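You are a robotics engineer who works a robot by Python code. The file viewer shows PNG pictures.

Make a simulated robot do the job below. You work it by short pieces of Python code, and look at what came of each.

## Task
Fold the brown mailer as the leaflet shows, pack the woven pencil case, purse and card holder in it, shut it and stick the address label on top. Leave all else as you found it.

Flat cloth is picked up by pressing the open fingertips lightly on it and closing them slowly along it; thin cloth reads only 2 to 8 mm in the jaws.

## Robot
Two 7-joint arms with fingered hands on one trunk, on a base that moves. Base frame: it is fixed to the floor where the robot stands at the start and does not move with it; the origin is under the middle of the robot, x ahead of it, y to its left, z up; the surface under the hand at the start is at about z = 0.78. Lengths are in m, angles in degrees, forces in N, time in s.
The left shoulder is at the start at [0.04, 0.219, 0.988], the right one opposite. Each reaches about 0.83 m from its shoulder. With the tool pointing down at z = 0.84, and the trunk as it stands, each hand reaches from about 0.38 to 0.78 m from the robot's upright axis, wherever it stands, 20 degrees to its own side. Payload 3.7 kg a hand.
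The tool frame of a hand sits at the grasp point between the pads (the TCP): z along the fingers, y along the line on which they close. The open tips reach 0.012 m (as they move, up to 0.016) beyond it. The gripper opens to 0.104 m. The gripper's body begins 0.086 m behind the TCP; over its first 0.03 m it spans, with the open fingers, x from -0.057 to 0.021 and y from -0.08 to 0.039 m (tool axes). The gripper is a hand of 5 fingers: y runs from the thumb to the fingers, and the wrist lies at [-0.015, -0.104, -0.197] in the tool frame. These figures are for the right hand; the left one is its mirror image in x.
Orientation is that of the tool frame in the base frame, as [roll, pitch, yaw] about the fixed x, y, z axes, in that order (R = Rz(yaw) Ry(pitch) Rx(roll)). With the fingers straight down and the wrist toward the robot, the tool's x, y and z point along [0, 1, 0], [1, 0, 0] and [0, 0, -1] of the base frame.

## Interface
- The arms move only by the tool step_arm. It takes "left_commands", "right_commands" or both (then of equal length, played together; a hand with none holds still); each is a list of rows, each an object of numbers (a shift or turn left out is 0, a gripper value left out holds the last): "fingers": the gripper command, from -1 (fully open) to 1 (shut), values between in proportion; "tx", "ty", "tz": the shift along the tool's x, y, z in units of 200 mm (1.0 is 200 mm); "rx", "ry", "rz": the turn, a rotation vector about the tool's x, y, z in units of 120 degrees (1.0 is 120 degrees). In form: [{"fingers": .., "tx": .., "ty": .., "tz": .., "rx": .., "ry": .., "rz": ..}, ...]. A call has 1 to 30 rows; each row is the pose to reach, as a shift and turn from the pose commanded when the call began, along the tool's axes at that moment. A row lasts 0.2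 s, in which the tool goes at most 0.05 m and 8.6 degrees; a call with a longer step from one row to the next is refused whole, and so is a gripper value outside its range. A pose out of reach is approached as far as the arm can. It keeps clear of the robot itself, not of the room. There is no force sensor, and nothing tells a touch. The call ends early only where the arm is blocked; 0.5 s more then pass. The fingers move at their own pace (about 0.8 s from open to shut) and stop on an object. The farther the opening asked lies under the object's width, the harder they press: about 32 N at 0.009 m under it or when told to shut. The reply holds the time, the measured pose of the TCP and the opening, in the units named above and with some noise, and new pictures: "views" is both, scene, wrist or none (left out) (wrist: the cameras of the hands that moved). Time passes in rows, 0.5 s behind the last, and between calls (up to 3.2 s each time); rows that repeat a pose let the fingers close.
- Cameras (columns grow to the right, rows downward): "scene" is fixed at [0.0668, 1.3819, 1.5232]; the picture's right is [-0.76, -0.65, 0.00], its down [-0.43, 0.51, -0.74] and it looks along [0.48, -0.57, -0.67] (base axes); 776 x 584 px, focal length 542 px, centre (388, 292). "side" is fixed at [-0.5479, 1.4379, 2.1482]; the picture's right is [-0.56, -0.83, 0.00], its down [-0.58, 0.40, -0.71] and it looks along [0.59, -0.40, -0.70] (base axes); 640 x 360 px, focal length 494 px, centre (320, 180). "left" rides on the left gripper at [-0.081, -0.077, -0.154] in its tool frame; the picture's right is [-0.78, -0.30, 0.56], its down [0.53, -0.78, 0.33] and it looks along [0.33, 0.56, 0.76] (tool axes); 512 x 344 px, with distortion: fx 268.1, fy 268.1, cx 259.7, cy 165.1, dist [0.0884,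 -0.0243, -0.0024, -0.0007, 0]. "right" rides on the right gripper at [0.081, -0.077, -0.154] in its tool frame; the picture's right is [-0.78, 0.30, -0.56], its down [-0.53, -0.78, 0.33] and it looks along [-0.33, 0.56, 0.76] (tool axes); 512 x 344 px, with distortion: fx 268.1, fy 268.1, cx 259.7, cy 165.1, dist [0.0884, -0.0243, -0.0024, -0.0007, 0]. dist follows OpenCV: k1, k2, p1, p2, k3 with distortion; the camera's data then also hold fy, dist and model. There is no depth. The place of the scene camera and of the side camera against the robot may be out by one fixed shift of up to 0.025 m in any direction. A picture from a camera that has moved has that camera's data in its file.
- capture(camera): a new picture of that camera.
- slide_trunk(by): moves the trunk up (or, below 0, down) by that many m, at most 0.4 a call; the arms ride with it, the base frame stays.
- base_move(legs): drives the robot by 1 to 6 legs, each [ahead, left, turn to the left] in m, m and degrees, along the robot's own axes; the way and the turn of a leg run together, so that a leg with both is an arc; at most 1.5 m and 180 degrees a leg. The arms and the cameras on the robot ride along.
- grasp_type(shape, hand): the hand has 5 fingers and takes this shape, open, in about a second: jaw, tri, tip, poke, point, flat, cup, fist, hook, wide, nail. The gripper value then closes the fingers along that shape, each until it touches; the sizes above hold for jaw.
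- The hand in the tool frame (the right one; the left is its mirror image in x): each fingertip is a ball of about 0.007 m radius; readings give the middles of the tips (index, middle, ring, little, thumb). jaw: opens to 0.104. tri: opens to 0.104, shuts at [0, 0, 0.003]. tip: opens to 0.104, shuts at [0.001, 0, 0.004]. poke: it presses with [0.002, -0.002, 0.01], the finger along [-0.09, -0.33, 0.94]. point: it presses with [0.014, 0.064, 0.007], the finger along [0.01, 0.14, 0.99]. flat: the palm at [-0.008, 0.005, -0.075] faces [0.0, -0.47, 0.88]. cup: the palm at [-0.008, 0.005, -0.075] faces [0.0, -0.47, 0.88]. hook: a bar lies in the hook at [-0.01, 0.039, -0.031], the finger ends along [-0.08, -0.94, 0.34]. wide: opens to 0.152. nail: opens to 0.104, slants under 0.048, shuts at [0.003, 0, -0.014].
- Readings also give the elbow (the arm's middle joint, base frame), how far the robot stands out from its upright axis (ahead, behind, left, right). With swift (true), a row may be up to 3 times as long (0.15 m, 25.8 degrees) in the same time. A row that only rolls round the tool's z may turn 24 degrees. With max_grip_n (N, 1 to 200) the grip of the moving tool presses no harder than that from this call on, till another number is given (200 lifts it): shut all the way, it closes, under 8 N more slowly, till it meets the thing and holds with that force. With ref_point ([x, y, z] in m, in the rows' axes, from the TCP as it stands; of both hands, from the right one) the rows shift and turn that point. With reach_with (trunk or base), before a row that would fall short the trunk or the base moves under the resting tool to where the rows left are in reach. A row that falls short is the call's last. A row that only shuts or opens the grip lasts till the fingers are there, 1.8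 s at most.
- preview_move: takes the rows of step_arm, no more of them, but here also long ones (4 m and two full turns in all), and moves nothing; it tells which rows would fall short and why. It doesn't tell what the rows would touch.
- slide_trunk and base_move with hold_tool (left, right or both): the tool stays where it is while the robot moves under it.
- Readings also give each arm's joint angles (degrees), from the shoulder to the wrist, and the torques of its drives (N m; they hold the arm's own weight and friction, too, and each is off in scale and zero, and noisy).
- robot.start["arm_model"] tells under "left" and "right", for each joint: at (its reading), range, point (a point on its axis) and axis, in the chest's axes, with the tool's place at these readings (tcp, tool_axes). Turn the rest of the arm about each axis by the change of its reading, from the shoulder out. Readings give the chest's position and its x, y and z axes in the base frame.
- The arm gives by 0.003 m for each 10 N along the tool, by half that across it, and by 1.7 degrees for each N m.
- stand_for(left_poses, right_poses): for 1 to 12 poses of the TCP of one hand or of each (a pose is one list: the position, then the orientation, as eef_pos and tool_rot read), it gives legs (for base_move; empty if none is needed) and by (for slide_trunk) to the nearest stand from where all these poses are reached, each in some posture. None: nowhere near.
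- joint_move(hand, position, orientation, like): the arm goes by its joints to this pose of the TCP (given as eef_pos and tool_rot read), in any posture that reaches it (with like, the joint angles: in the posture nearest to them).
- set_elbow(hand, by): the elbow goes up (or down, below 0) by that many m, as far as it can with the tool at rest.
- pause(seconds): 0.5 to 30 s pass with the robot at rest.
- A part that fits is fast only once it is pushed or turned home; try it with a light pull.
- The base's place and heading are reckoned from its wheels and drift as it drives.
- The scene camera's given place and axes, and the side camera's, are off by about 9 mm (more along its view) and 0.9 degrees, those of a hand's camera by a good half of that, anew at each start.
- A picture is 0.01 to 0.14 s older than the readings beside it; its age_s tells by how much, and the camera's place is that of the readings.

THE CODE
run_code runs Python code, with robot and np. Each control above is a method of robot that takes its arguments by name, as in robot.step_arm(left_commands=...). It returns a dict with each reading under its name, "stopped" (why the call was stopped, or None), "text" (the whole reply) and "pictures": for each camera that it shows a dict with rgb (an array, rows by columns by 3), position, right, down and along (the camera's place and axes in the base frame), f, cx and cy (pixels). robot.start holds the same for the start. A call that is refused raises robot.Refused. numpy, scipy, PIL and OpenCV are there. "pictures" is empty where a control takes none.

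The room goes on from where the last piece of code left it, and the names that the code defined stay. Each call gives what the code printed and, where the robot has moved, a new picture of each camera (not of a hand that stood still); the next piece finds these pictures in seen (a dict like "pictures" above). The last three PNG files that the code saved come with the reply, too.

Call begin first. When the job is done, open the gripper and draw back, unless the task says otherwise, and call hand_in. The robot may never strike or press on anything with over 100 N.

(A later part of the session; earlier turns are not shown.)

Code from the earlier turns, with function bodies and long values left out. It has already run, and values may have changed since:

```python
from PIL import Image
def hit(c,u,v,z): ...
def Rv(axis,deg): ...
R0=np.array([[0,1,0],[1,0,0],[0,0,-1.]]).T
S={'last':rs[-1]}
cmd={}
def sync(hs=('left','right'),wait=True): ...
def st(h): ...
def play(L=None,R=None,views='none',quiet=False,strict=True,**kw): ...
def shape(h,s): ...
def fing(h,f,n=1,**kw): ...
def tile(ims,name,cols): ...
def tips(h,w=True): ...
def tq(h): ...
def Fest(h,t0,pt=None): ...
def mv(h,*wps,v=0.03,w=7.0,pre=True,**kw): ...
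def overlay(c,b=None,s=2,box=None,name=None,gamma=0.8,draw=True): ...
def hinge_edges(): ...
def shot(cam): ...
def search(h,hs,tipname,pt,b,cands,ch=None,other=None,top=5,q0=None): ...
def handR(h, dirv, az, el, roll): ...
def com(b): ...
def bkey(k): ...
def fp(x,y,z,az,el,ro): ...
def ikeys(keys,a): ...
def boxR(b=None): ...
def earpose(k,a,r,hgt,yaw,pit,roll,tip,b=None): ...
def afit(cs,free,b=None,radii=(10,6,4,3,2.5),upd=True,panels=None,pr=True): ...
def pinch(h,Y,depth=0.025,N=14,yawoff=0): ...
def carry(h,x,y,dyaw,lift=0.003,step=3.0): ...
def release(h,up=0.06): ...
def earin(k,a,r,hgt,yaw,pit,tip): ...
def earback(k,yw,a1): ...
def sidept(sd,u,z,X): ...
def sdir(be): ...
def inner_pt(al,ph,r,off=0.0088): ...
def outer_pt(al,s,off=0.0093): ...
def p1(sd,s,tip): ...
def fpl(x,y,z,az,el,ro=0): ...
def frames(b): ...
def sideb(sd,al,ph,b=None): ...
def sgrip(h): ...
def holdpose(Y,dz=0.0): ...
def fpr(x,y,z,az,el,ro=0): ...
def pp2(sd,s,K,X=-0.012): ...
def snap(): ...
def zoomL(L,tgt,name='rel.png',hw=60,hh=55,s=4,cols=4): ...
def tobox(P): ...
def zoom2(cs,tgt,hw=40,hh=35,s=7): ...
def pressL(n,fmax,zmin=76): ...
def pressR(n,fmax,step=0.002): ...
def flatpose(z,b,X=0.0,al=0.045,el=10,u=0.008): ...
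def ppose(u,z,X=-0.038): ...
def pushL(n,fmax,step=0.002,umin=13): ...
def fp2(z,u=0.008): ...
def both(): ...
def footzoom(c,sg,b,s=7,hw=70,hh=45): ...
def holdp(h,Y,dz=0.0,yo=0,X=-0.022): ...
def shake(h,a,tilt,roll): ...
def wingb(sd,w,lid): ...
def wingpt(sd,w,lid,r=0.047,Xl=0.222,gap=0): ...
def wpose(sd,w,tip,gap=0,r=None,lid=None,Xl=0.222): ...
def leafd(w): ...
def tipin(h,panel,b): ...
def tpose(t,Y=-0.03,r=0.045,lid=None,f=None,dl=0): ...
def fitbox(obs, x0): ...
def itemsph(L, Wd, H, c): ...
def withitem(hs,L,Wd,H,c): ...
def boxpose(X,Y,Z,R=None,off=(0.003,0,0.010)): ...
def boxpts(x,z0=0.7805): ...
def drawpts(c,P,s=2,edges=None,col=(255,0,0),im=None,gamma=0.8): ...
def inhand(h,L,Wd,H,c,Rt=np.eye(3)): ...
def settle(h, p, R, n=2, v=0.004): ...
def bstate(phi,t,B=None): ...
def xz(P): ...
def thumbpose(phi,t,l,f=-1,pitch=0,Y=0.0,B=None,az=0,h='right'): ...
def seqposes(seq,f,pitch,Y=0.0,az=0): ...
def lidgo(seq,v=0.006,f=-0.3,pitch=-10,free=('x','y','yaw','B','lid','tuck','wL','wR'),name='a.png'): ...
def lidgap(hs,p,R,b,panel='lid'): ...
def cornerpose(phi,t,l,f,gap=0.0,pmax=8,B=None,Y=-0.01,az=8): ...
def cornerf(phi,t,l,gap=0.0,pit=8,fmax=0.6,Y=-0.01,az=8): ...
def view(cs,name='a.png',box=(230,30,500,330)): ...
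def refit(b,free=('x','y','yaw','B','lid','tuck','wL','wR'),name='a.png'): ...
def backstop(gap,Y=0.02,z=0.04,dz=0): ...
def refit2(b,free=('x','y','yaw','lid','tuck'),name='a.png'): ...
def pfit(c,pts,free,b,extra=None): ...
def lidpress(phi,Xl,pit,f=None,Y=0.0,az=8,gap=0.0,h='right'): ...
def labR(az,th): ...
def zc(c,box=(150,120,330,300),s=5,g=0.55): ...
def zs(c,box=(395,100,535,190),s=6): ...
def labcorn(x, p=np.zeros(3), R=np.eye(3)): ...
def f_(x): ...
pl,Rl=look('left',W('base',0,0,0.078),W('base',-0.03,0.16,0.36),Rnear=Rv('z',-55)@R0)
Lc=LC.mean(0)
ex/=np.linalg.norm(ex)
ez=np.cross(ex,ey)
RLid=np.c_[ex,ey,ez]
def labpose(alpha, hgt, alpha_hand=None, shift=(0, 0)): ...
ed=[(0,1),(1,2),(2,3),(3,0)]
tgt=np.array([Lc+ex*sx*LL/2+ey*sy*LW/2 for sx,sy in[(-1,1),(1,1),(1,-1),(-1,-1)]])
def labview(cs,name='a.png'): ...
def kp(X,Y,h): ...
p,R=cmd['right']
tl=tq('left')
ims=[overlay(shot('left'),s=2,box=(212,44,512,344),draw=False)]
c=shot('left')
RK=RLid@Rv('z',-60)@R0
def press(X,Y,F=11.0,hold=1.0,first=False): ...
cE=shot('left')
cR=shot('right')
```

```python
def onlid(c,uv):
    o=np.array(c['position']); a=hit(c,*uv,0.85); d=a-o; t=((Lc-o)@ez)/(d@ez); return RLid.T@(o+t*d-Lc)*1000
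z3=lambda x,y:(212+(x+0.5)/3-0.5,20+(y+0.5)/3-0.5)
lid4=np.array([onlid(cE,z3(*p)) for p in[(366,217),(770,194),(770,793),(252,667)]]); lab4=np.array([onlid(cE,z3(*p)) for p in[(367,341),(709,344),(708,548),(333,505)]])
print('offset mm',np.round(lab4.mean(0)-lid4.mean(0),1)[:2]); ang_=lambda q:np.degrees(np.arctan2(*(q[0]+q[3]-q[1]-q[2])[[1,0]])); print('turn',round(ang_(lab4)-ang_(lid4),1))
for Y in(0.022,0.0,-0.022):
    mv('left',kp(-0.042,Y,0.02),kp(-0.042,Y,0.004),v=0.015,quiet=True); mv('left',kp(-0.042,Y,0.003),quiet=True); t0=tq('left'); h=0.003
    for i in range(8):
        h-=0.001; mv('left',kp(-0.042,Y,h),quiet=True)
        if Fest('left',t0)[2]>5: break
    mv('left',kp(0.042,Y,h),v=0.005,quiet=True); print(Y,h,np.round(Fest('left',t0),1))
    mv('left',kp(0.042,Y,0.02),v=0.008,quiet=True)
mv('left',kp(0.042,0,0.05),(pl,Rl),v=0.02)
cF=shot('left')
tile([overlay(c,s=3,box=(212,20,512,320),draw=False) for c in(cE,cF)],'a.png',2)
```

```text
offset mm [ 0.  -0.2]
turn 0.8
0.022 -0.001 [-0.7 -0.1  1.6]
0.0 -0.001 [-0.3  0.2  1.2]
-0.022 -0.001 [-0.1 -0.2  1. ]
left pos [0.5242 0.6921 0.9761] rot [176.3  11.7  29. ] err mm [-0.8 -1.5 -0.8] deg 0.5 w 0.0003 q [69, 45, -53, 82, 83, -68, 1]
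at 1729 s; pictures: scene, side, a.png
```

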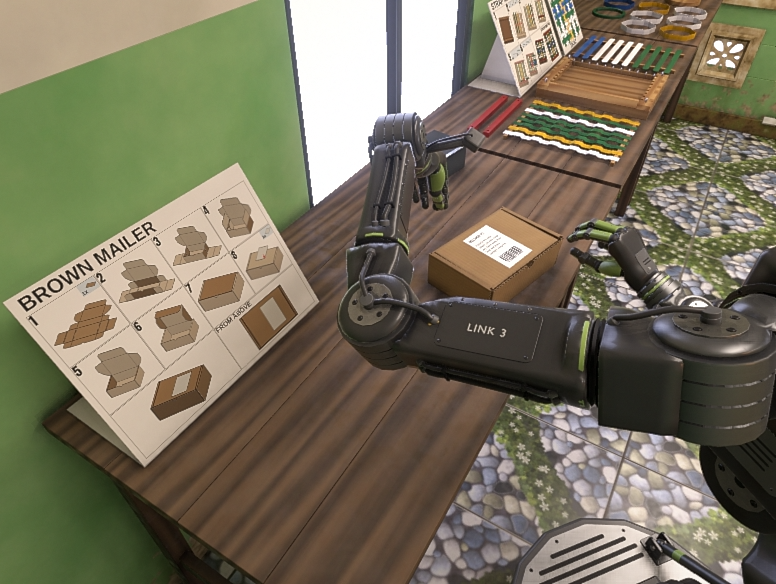

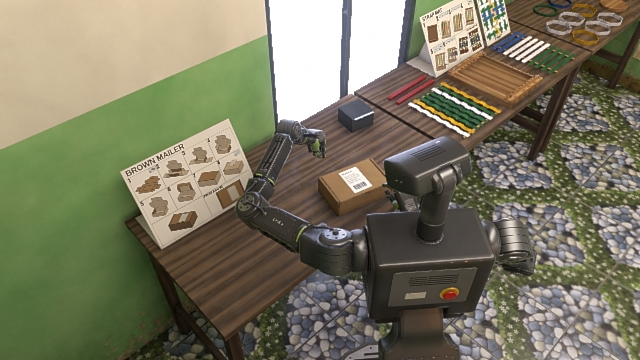

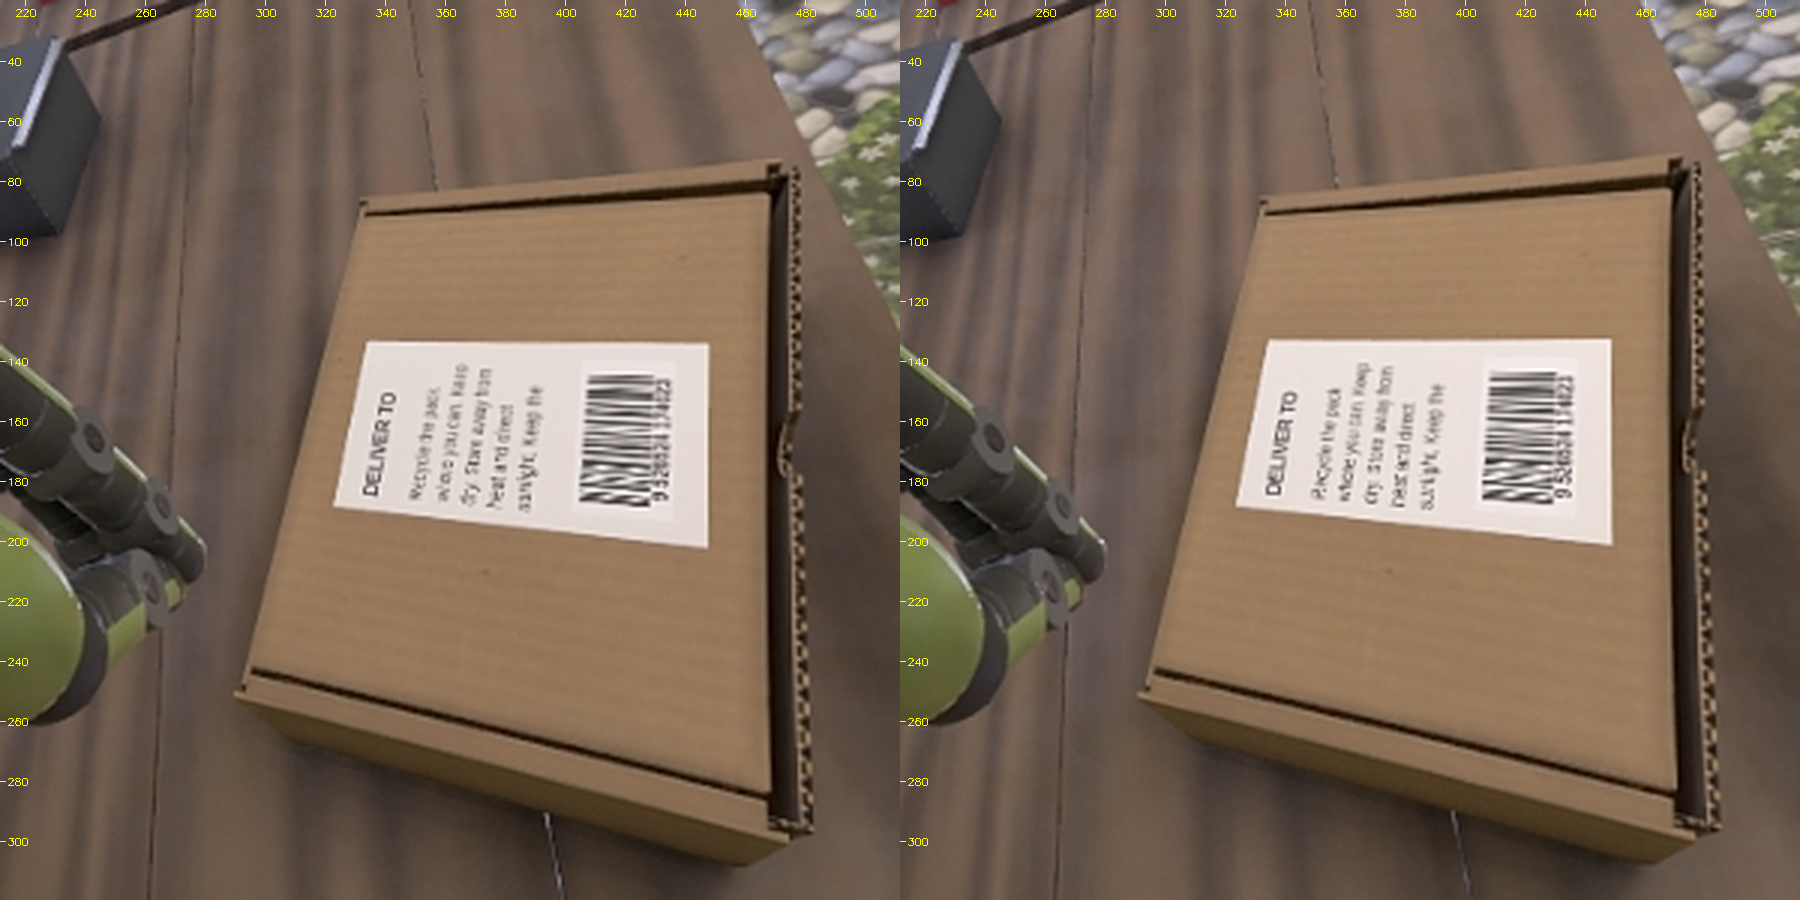

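```python
mv('right',(cmd['right'][0]+[-0.02,-0.10,0.08],None),(np.array([0.27,0.34,1.02]),labR(-20,28)),v=0.02)
shape('right','jaw'); sync('right',wait=False); fing('right',-1,2,max_grip_n=200)
mv('left',(np.array([0.48,0.78,1.04]),Rv('z',-55)@R0,-1),(np.array([0.42,0.90,1.05]),Rv('z',-45)@R0,-1),v=0.025)
S['last']=robot.pause(seconds=30)
r=robot.base_move(legs=[[-0.10,0,0]]); S['last']=r; print(r['stopped']); sync(); st('left'); st('right')
s0=robot.start['pictures']; 
cA=shot('scene'); cB=shot('side')
Image.fromarray(np.hstack([s0['scene']['rgb'],cA['rgb']])).save('a.png')
Image.fromarray(np.hstack([s0['side']['rgb'],cB['rgb']])).save('b.png') if 'side' in s0 else None
Image.fromarray(overlay(cA,s=6,box=(395,120,585,330),draw=False)).save('c.png')
```

```text
right pos [0.2693 0.3392 1.0213] rot [117.9   0.   70.1] err mm [-0.7 -0.8  1.3] deg 0.1 w 0.0127 q [36, 65, -54, 125, 142, 45, -81]
left pos [0.4206 0.8969 1.0496] rot [-179.9   -0.1   44.8] err mm [ 0.6 -3.1 -0.4] deg 0.2 w 0.0969 q [68, 87, -45, 123, 88, -75, 22]
None
left pos [0.3352 0.9454 1.0498] rot [-179.9   -0.1   44.8] err mm [0. 0. 0.] deg 0.0 w 0.0968 q [68, 87, -45, 123, 88, -75, 22]
right pos [0.1825 0.389  1.0226] rot [117.9  -0.1  70.1] err mm [0. 0. 0.] deg 0.0 w 0.1037 q [36, 64, -54, 125, 142, 45, -81]
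at 1770 s; pictures: scene, right, left, side, a.png, b.png, c.png
```

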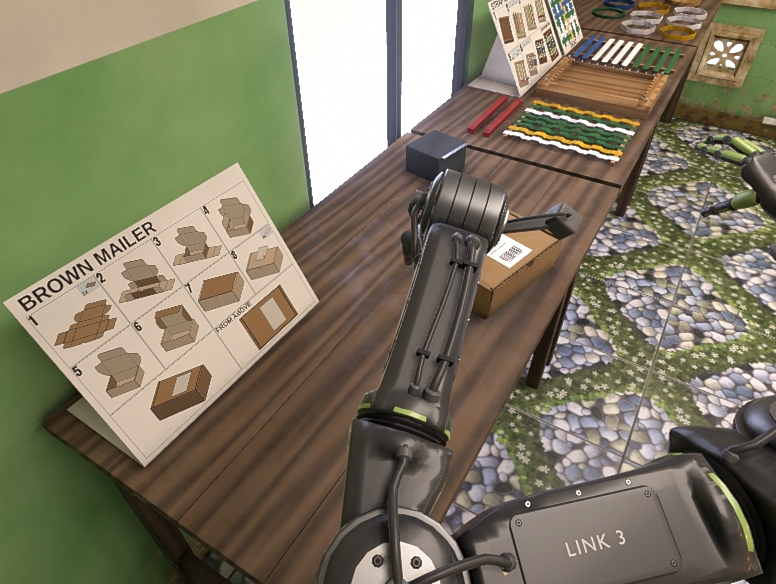

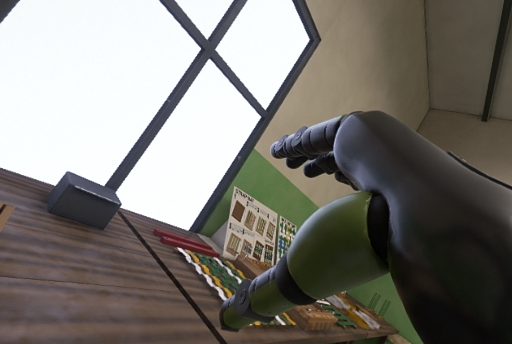

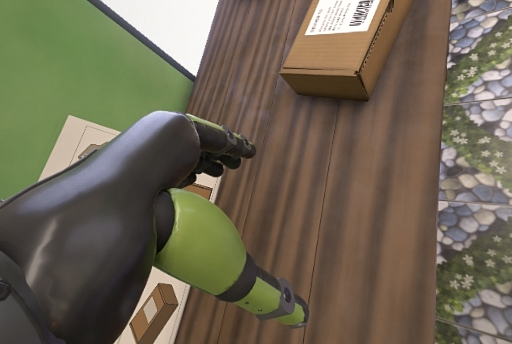

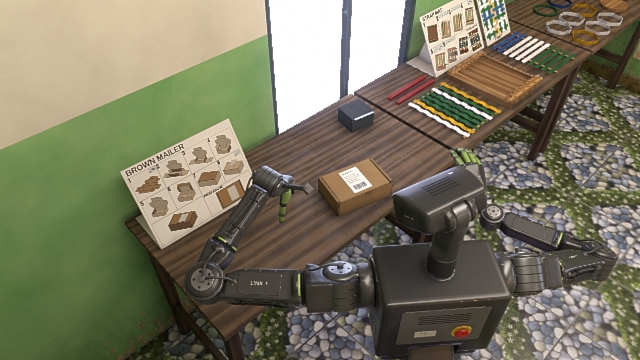

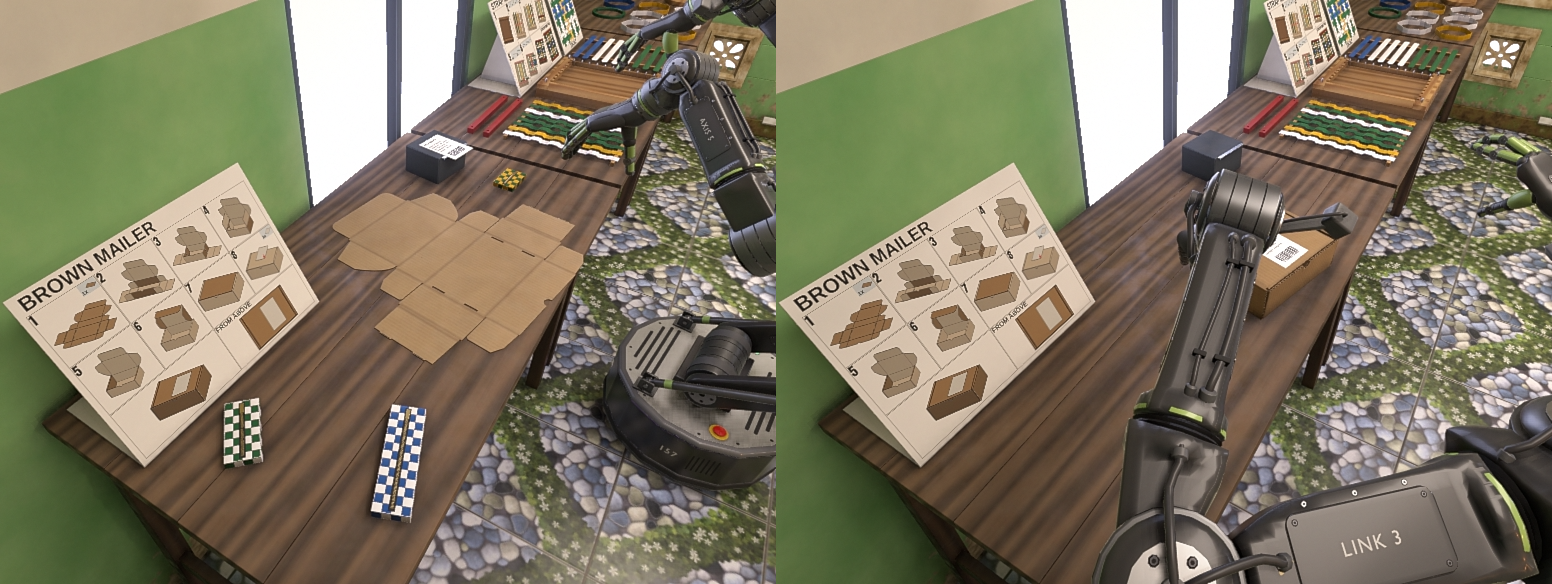

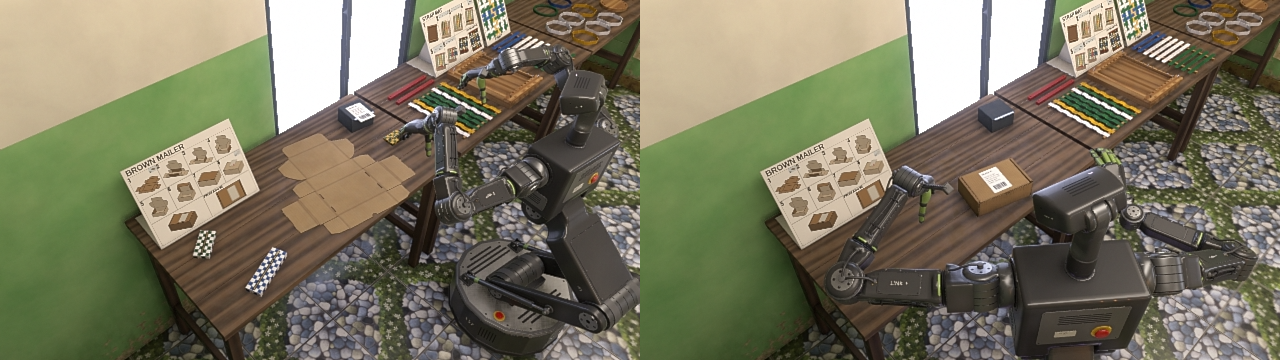

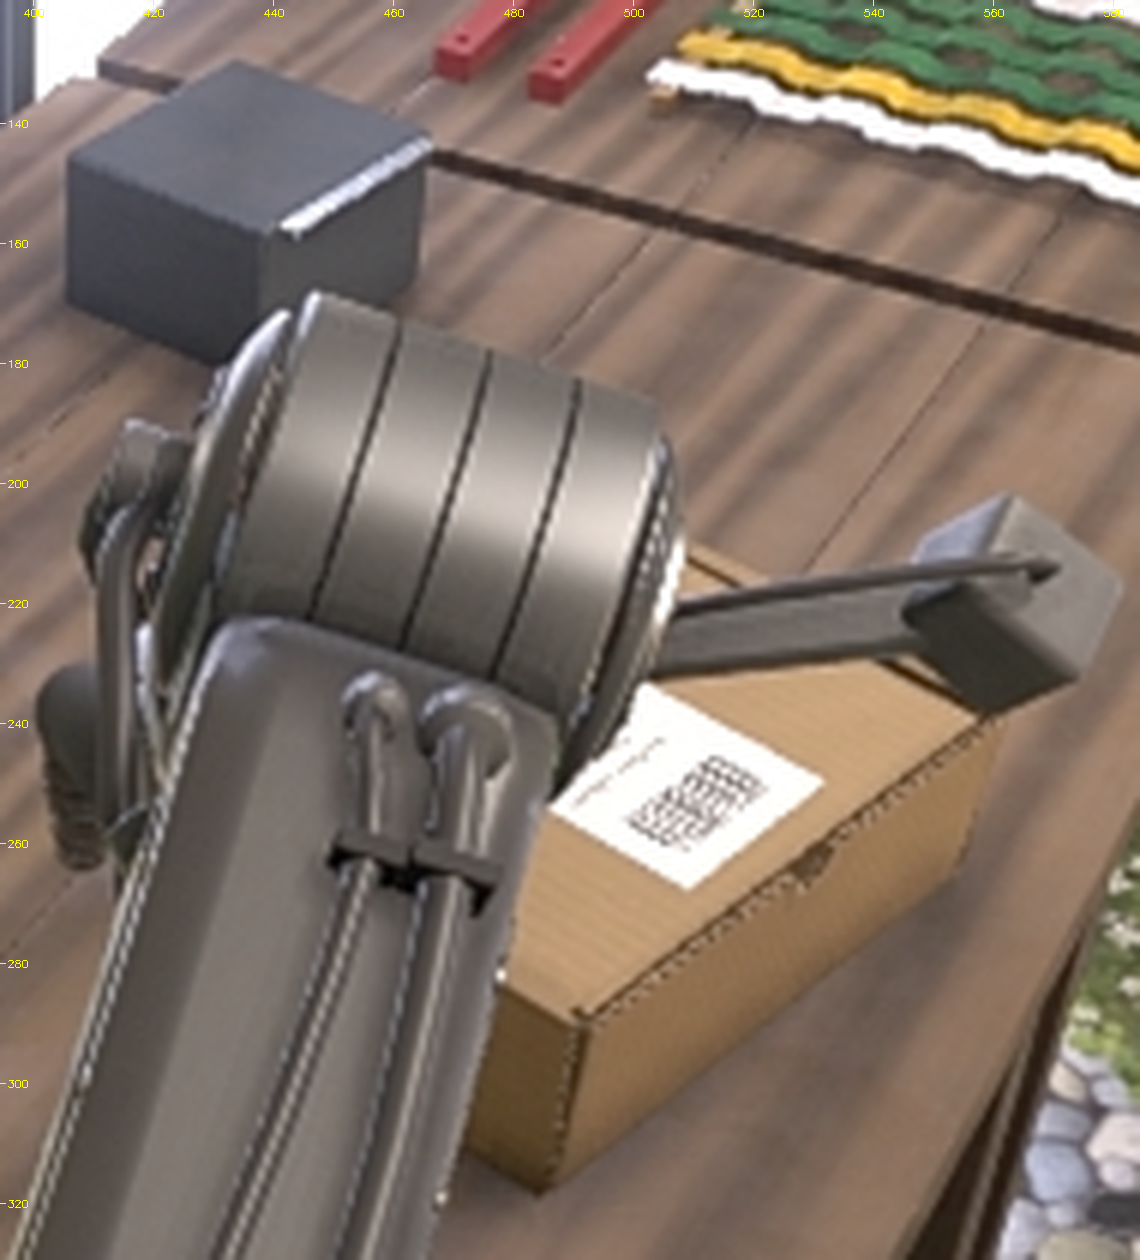

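Request:
hand_in()

```text
Handed in.
```

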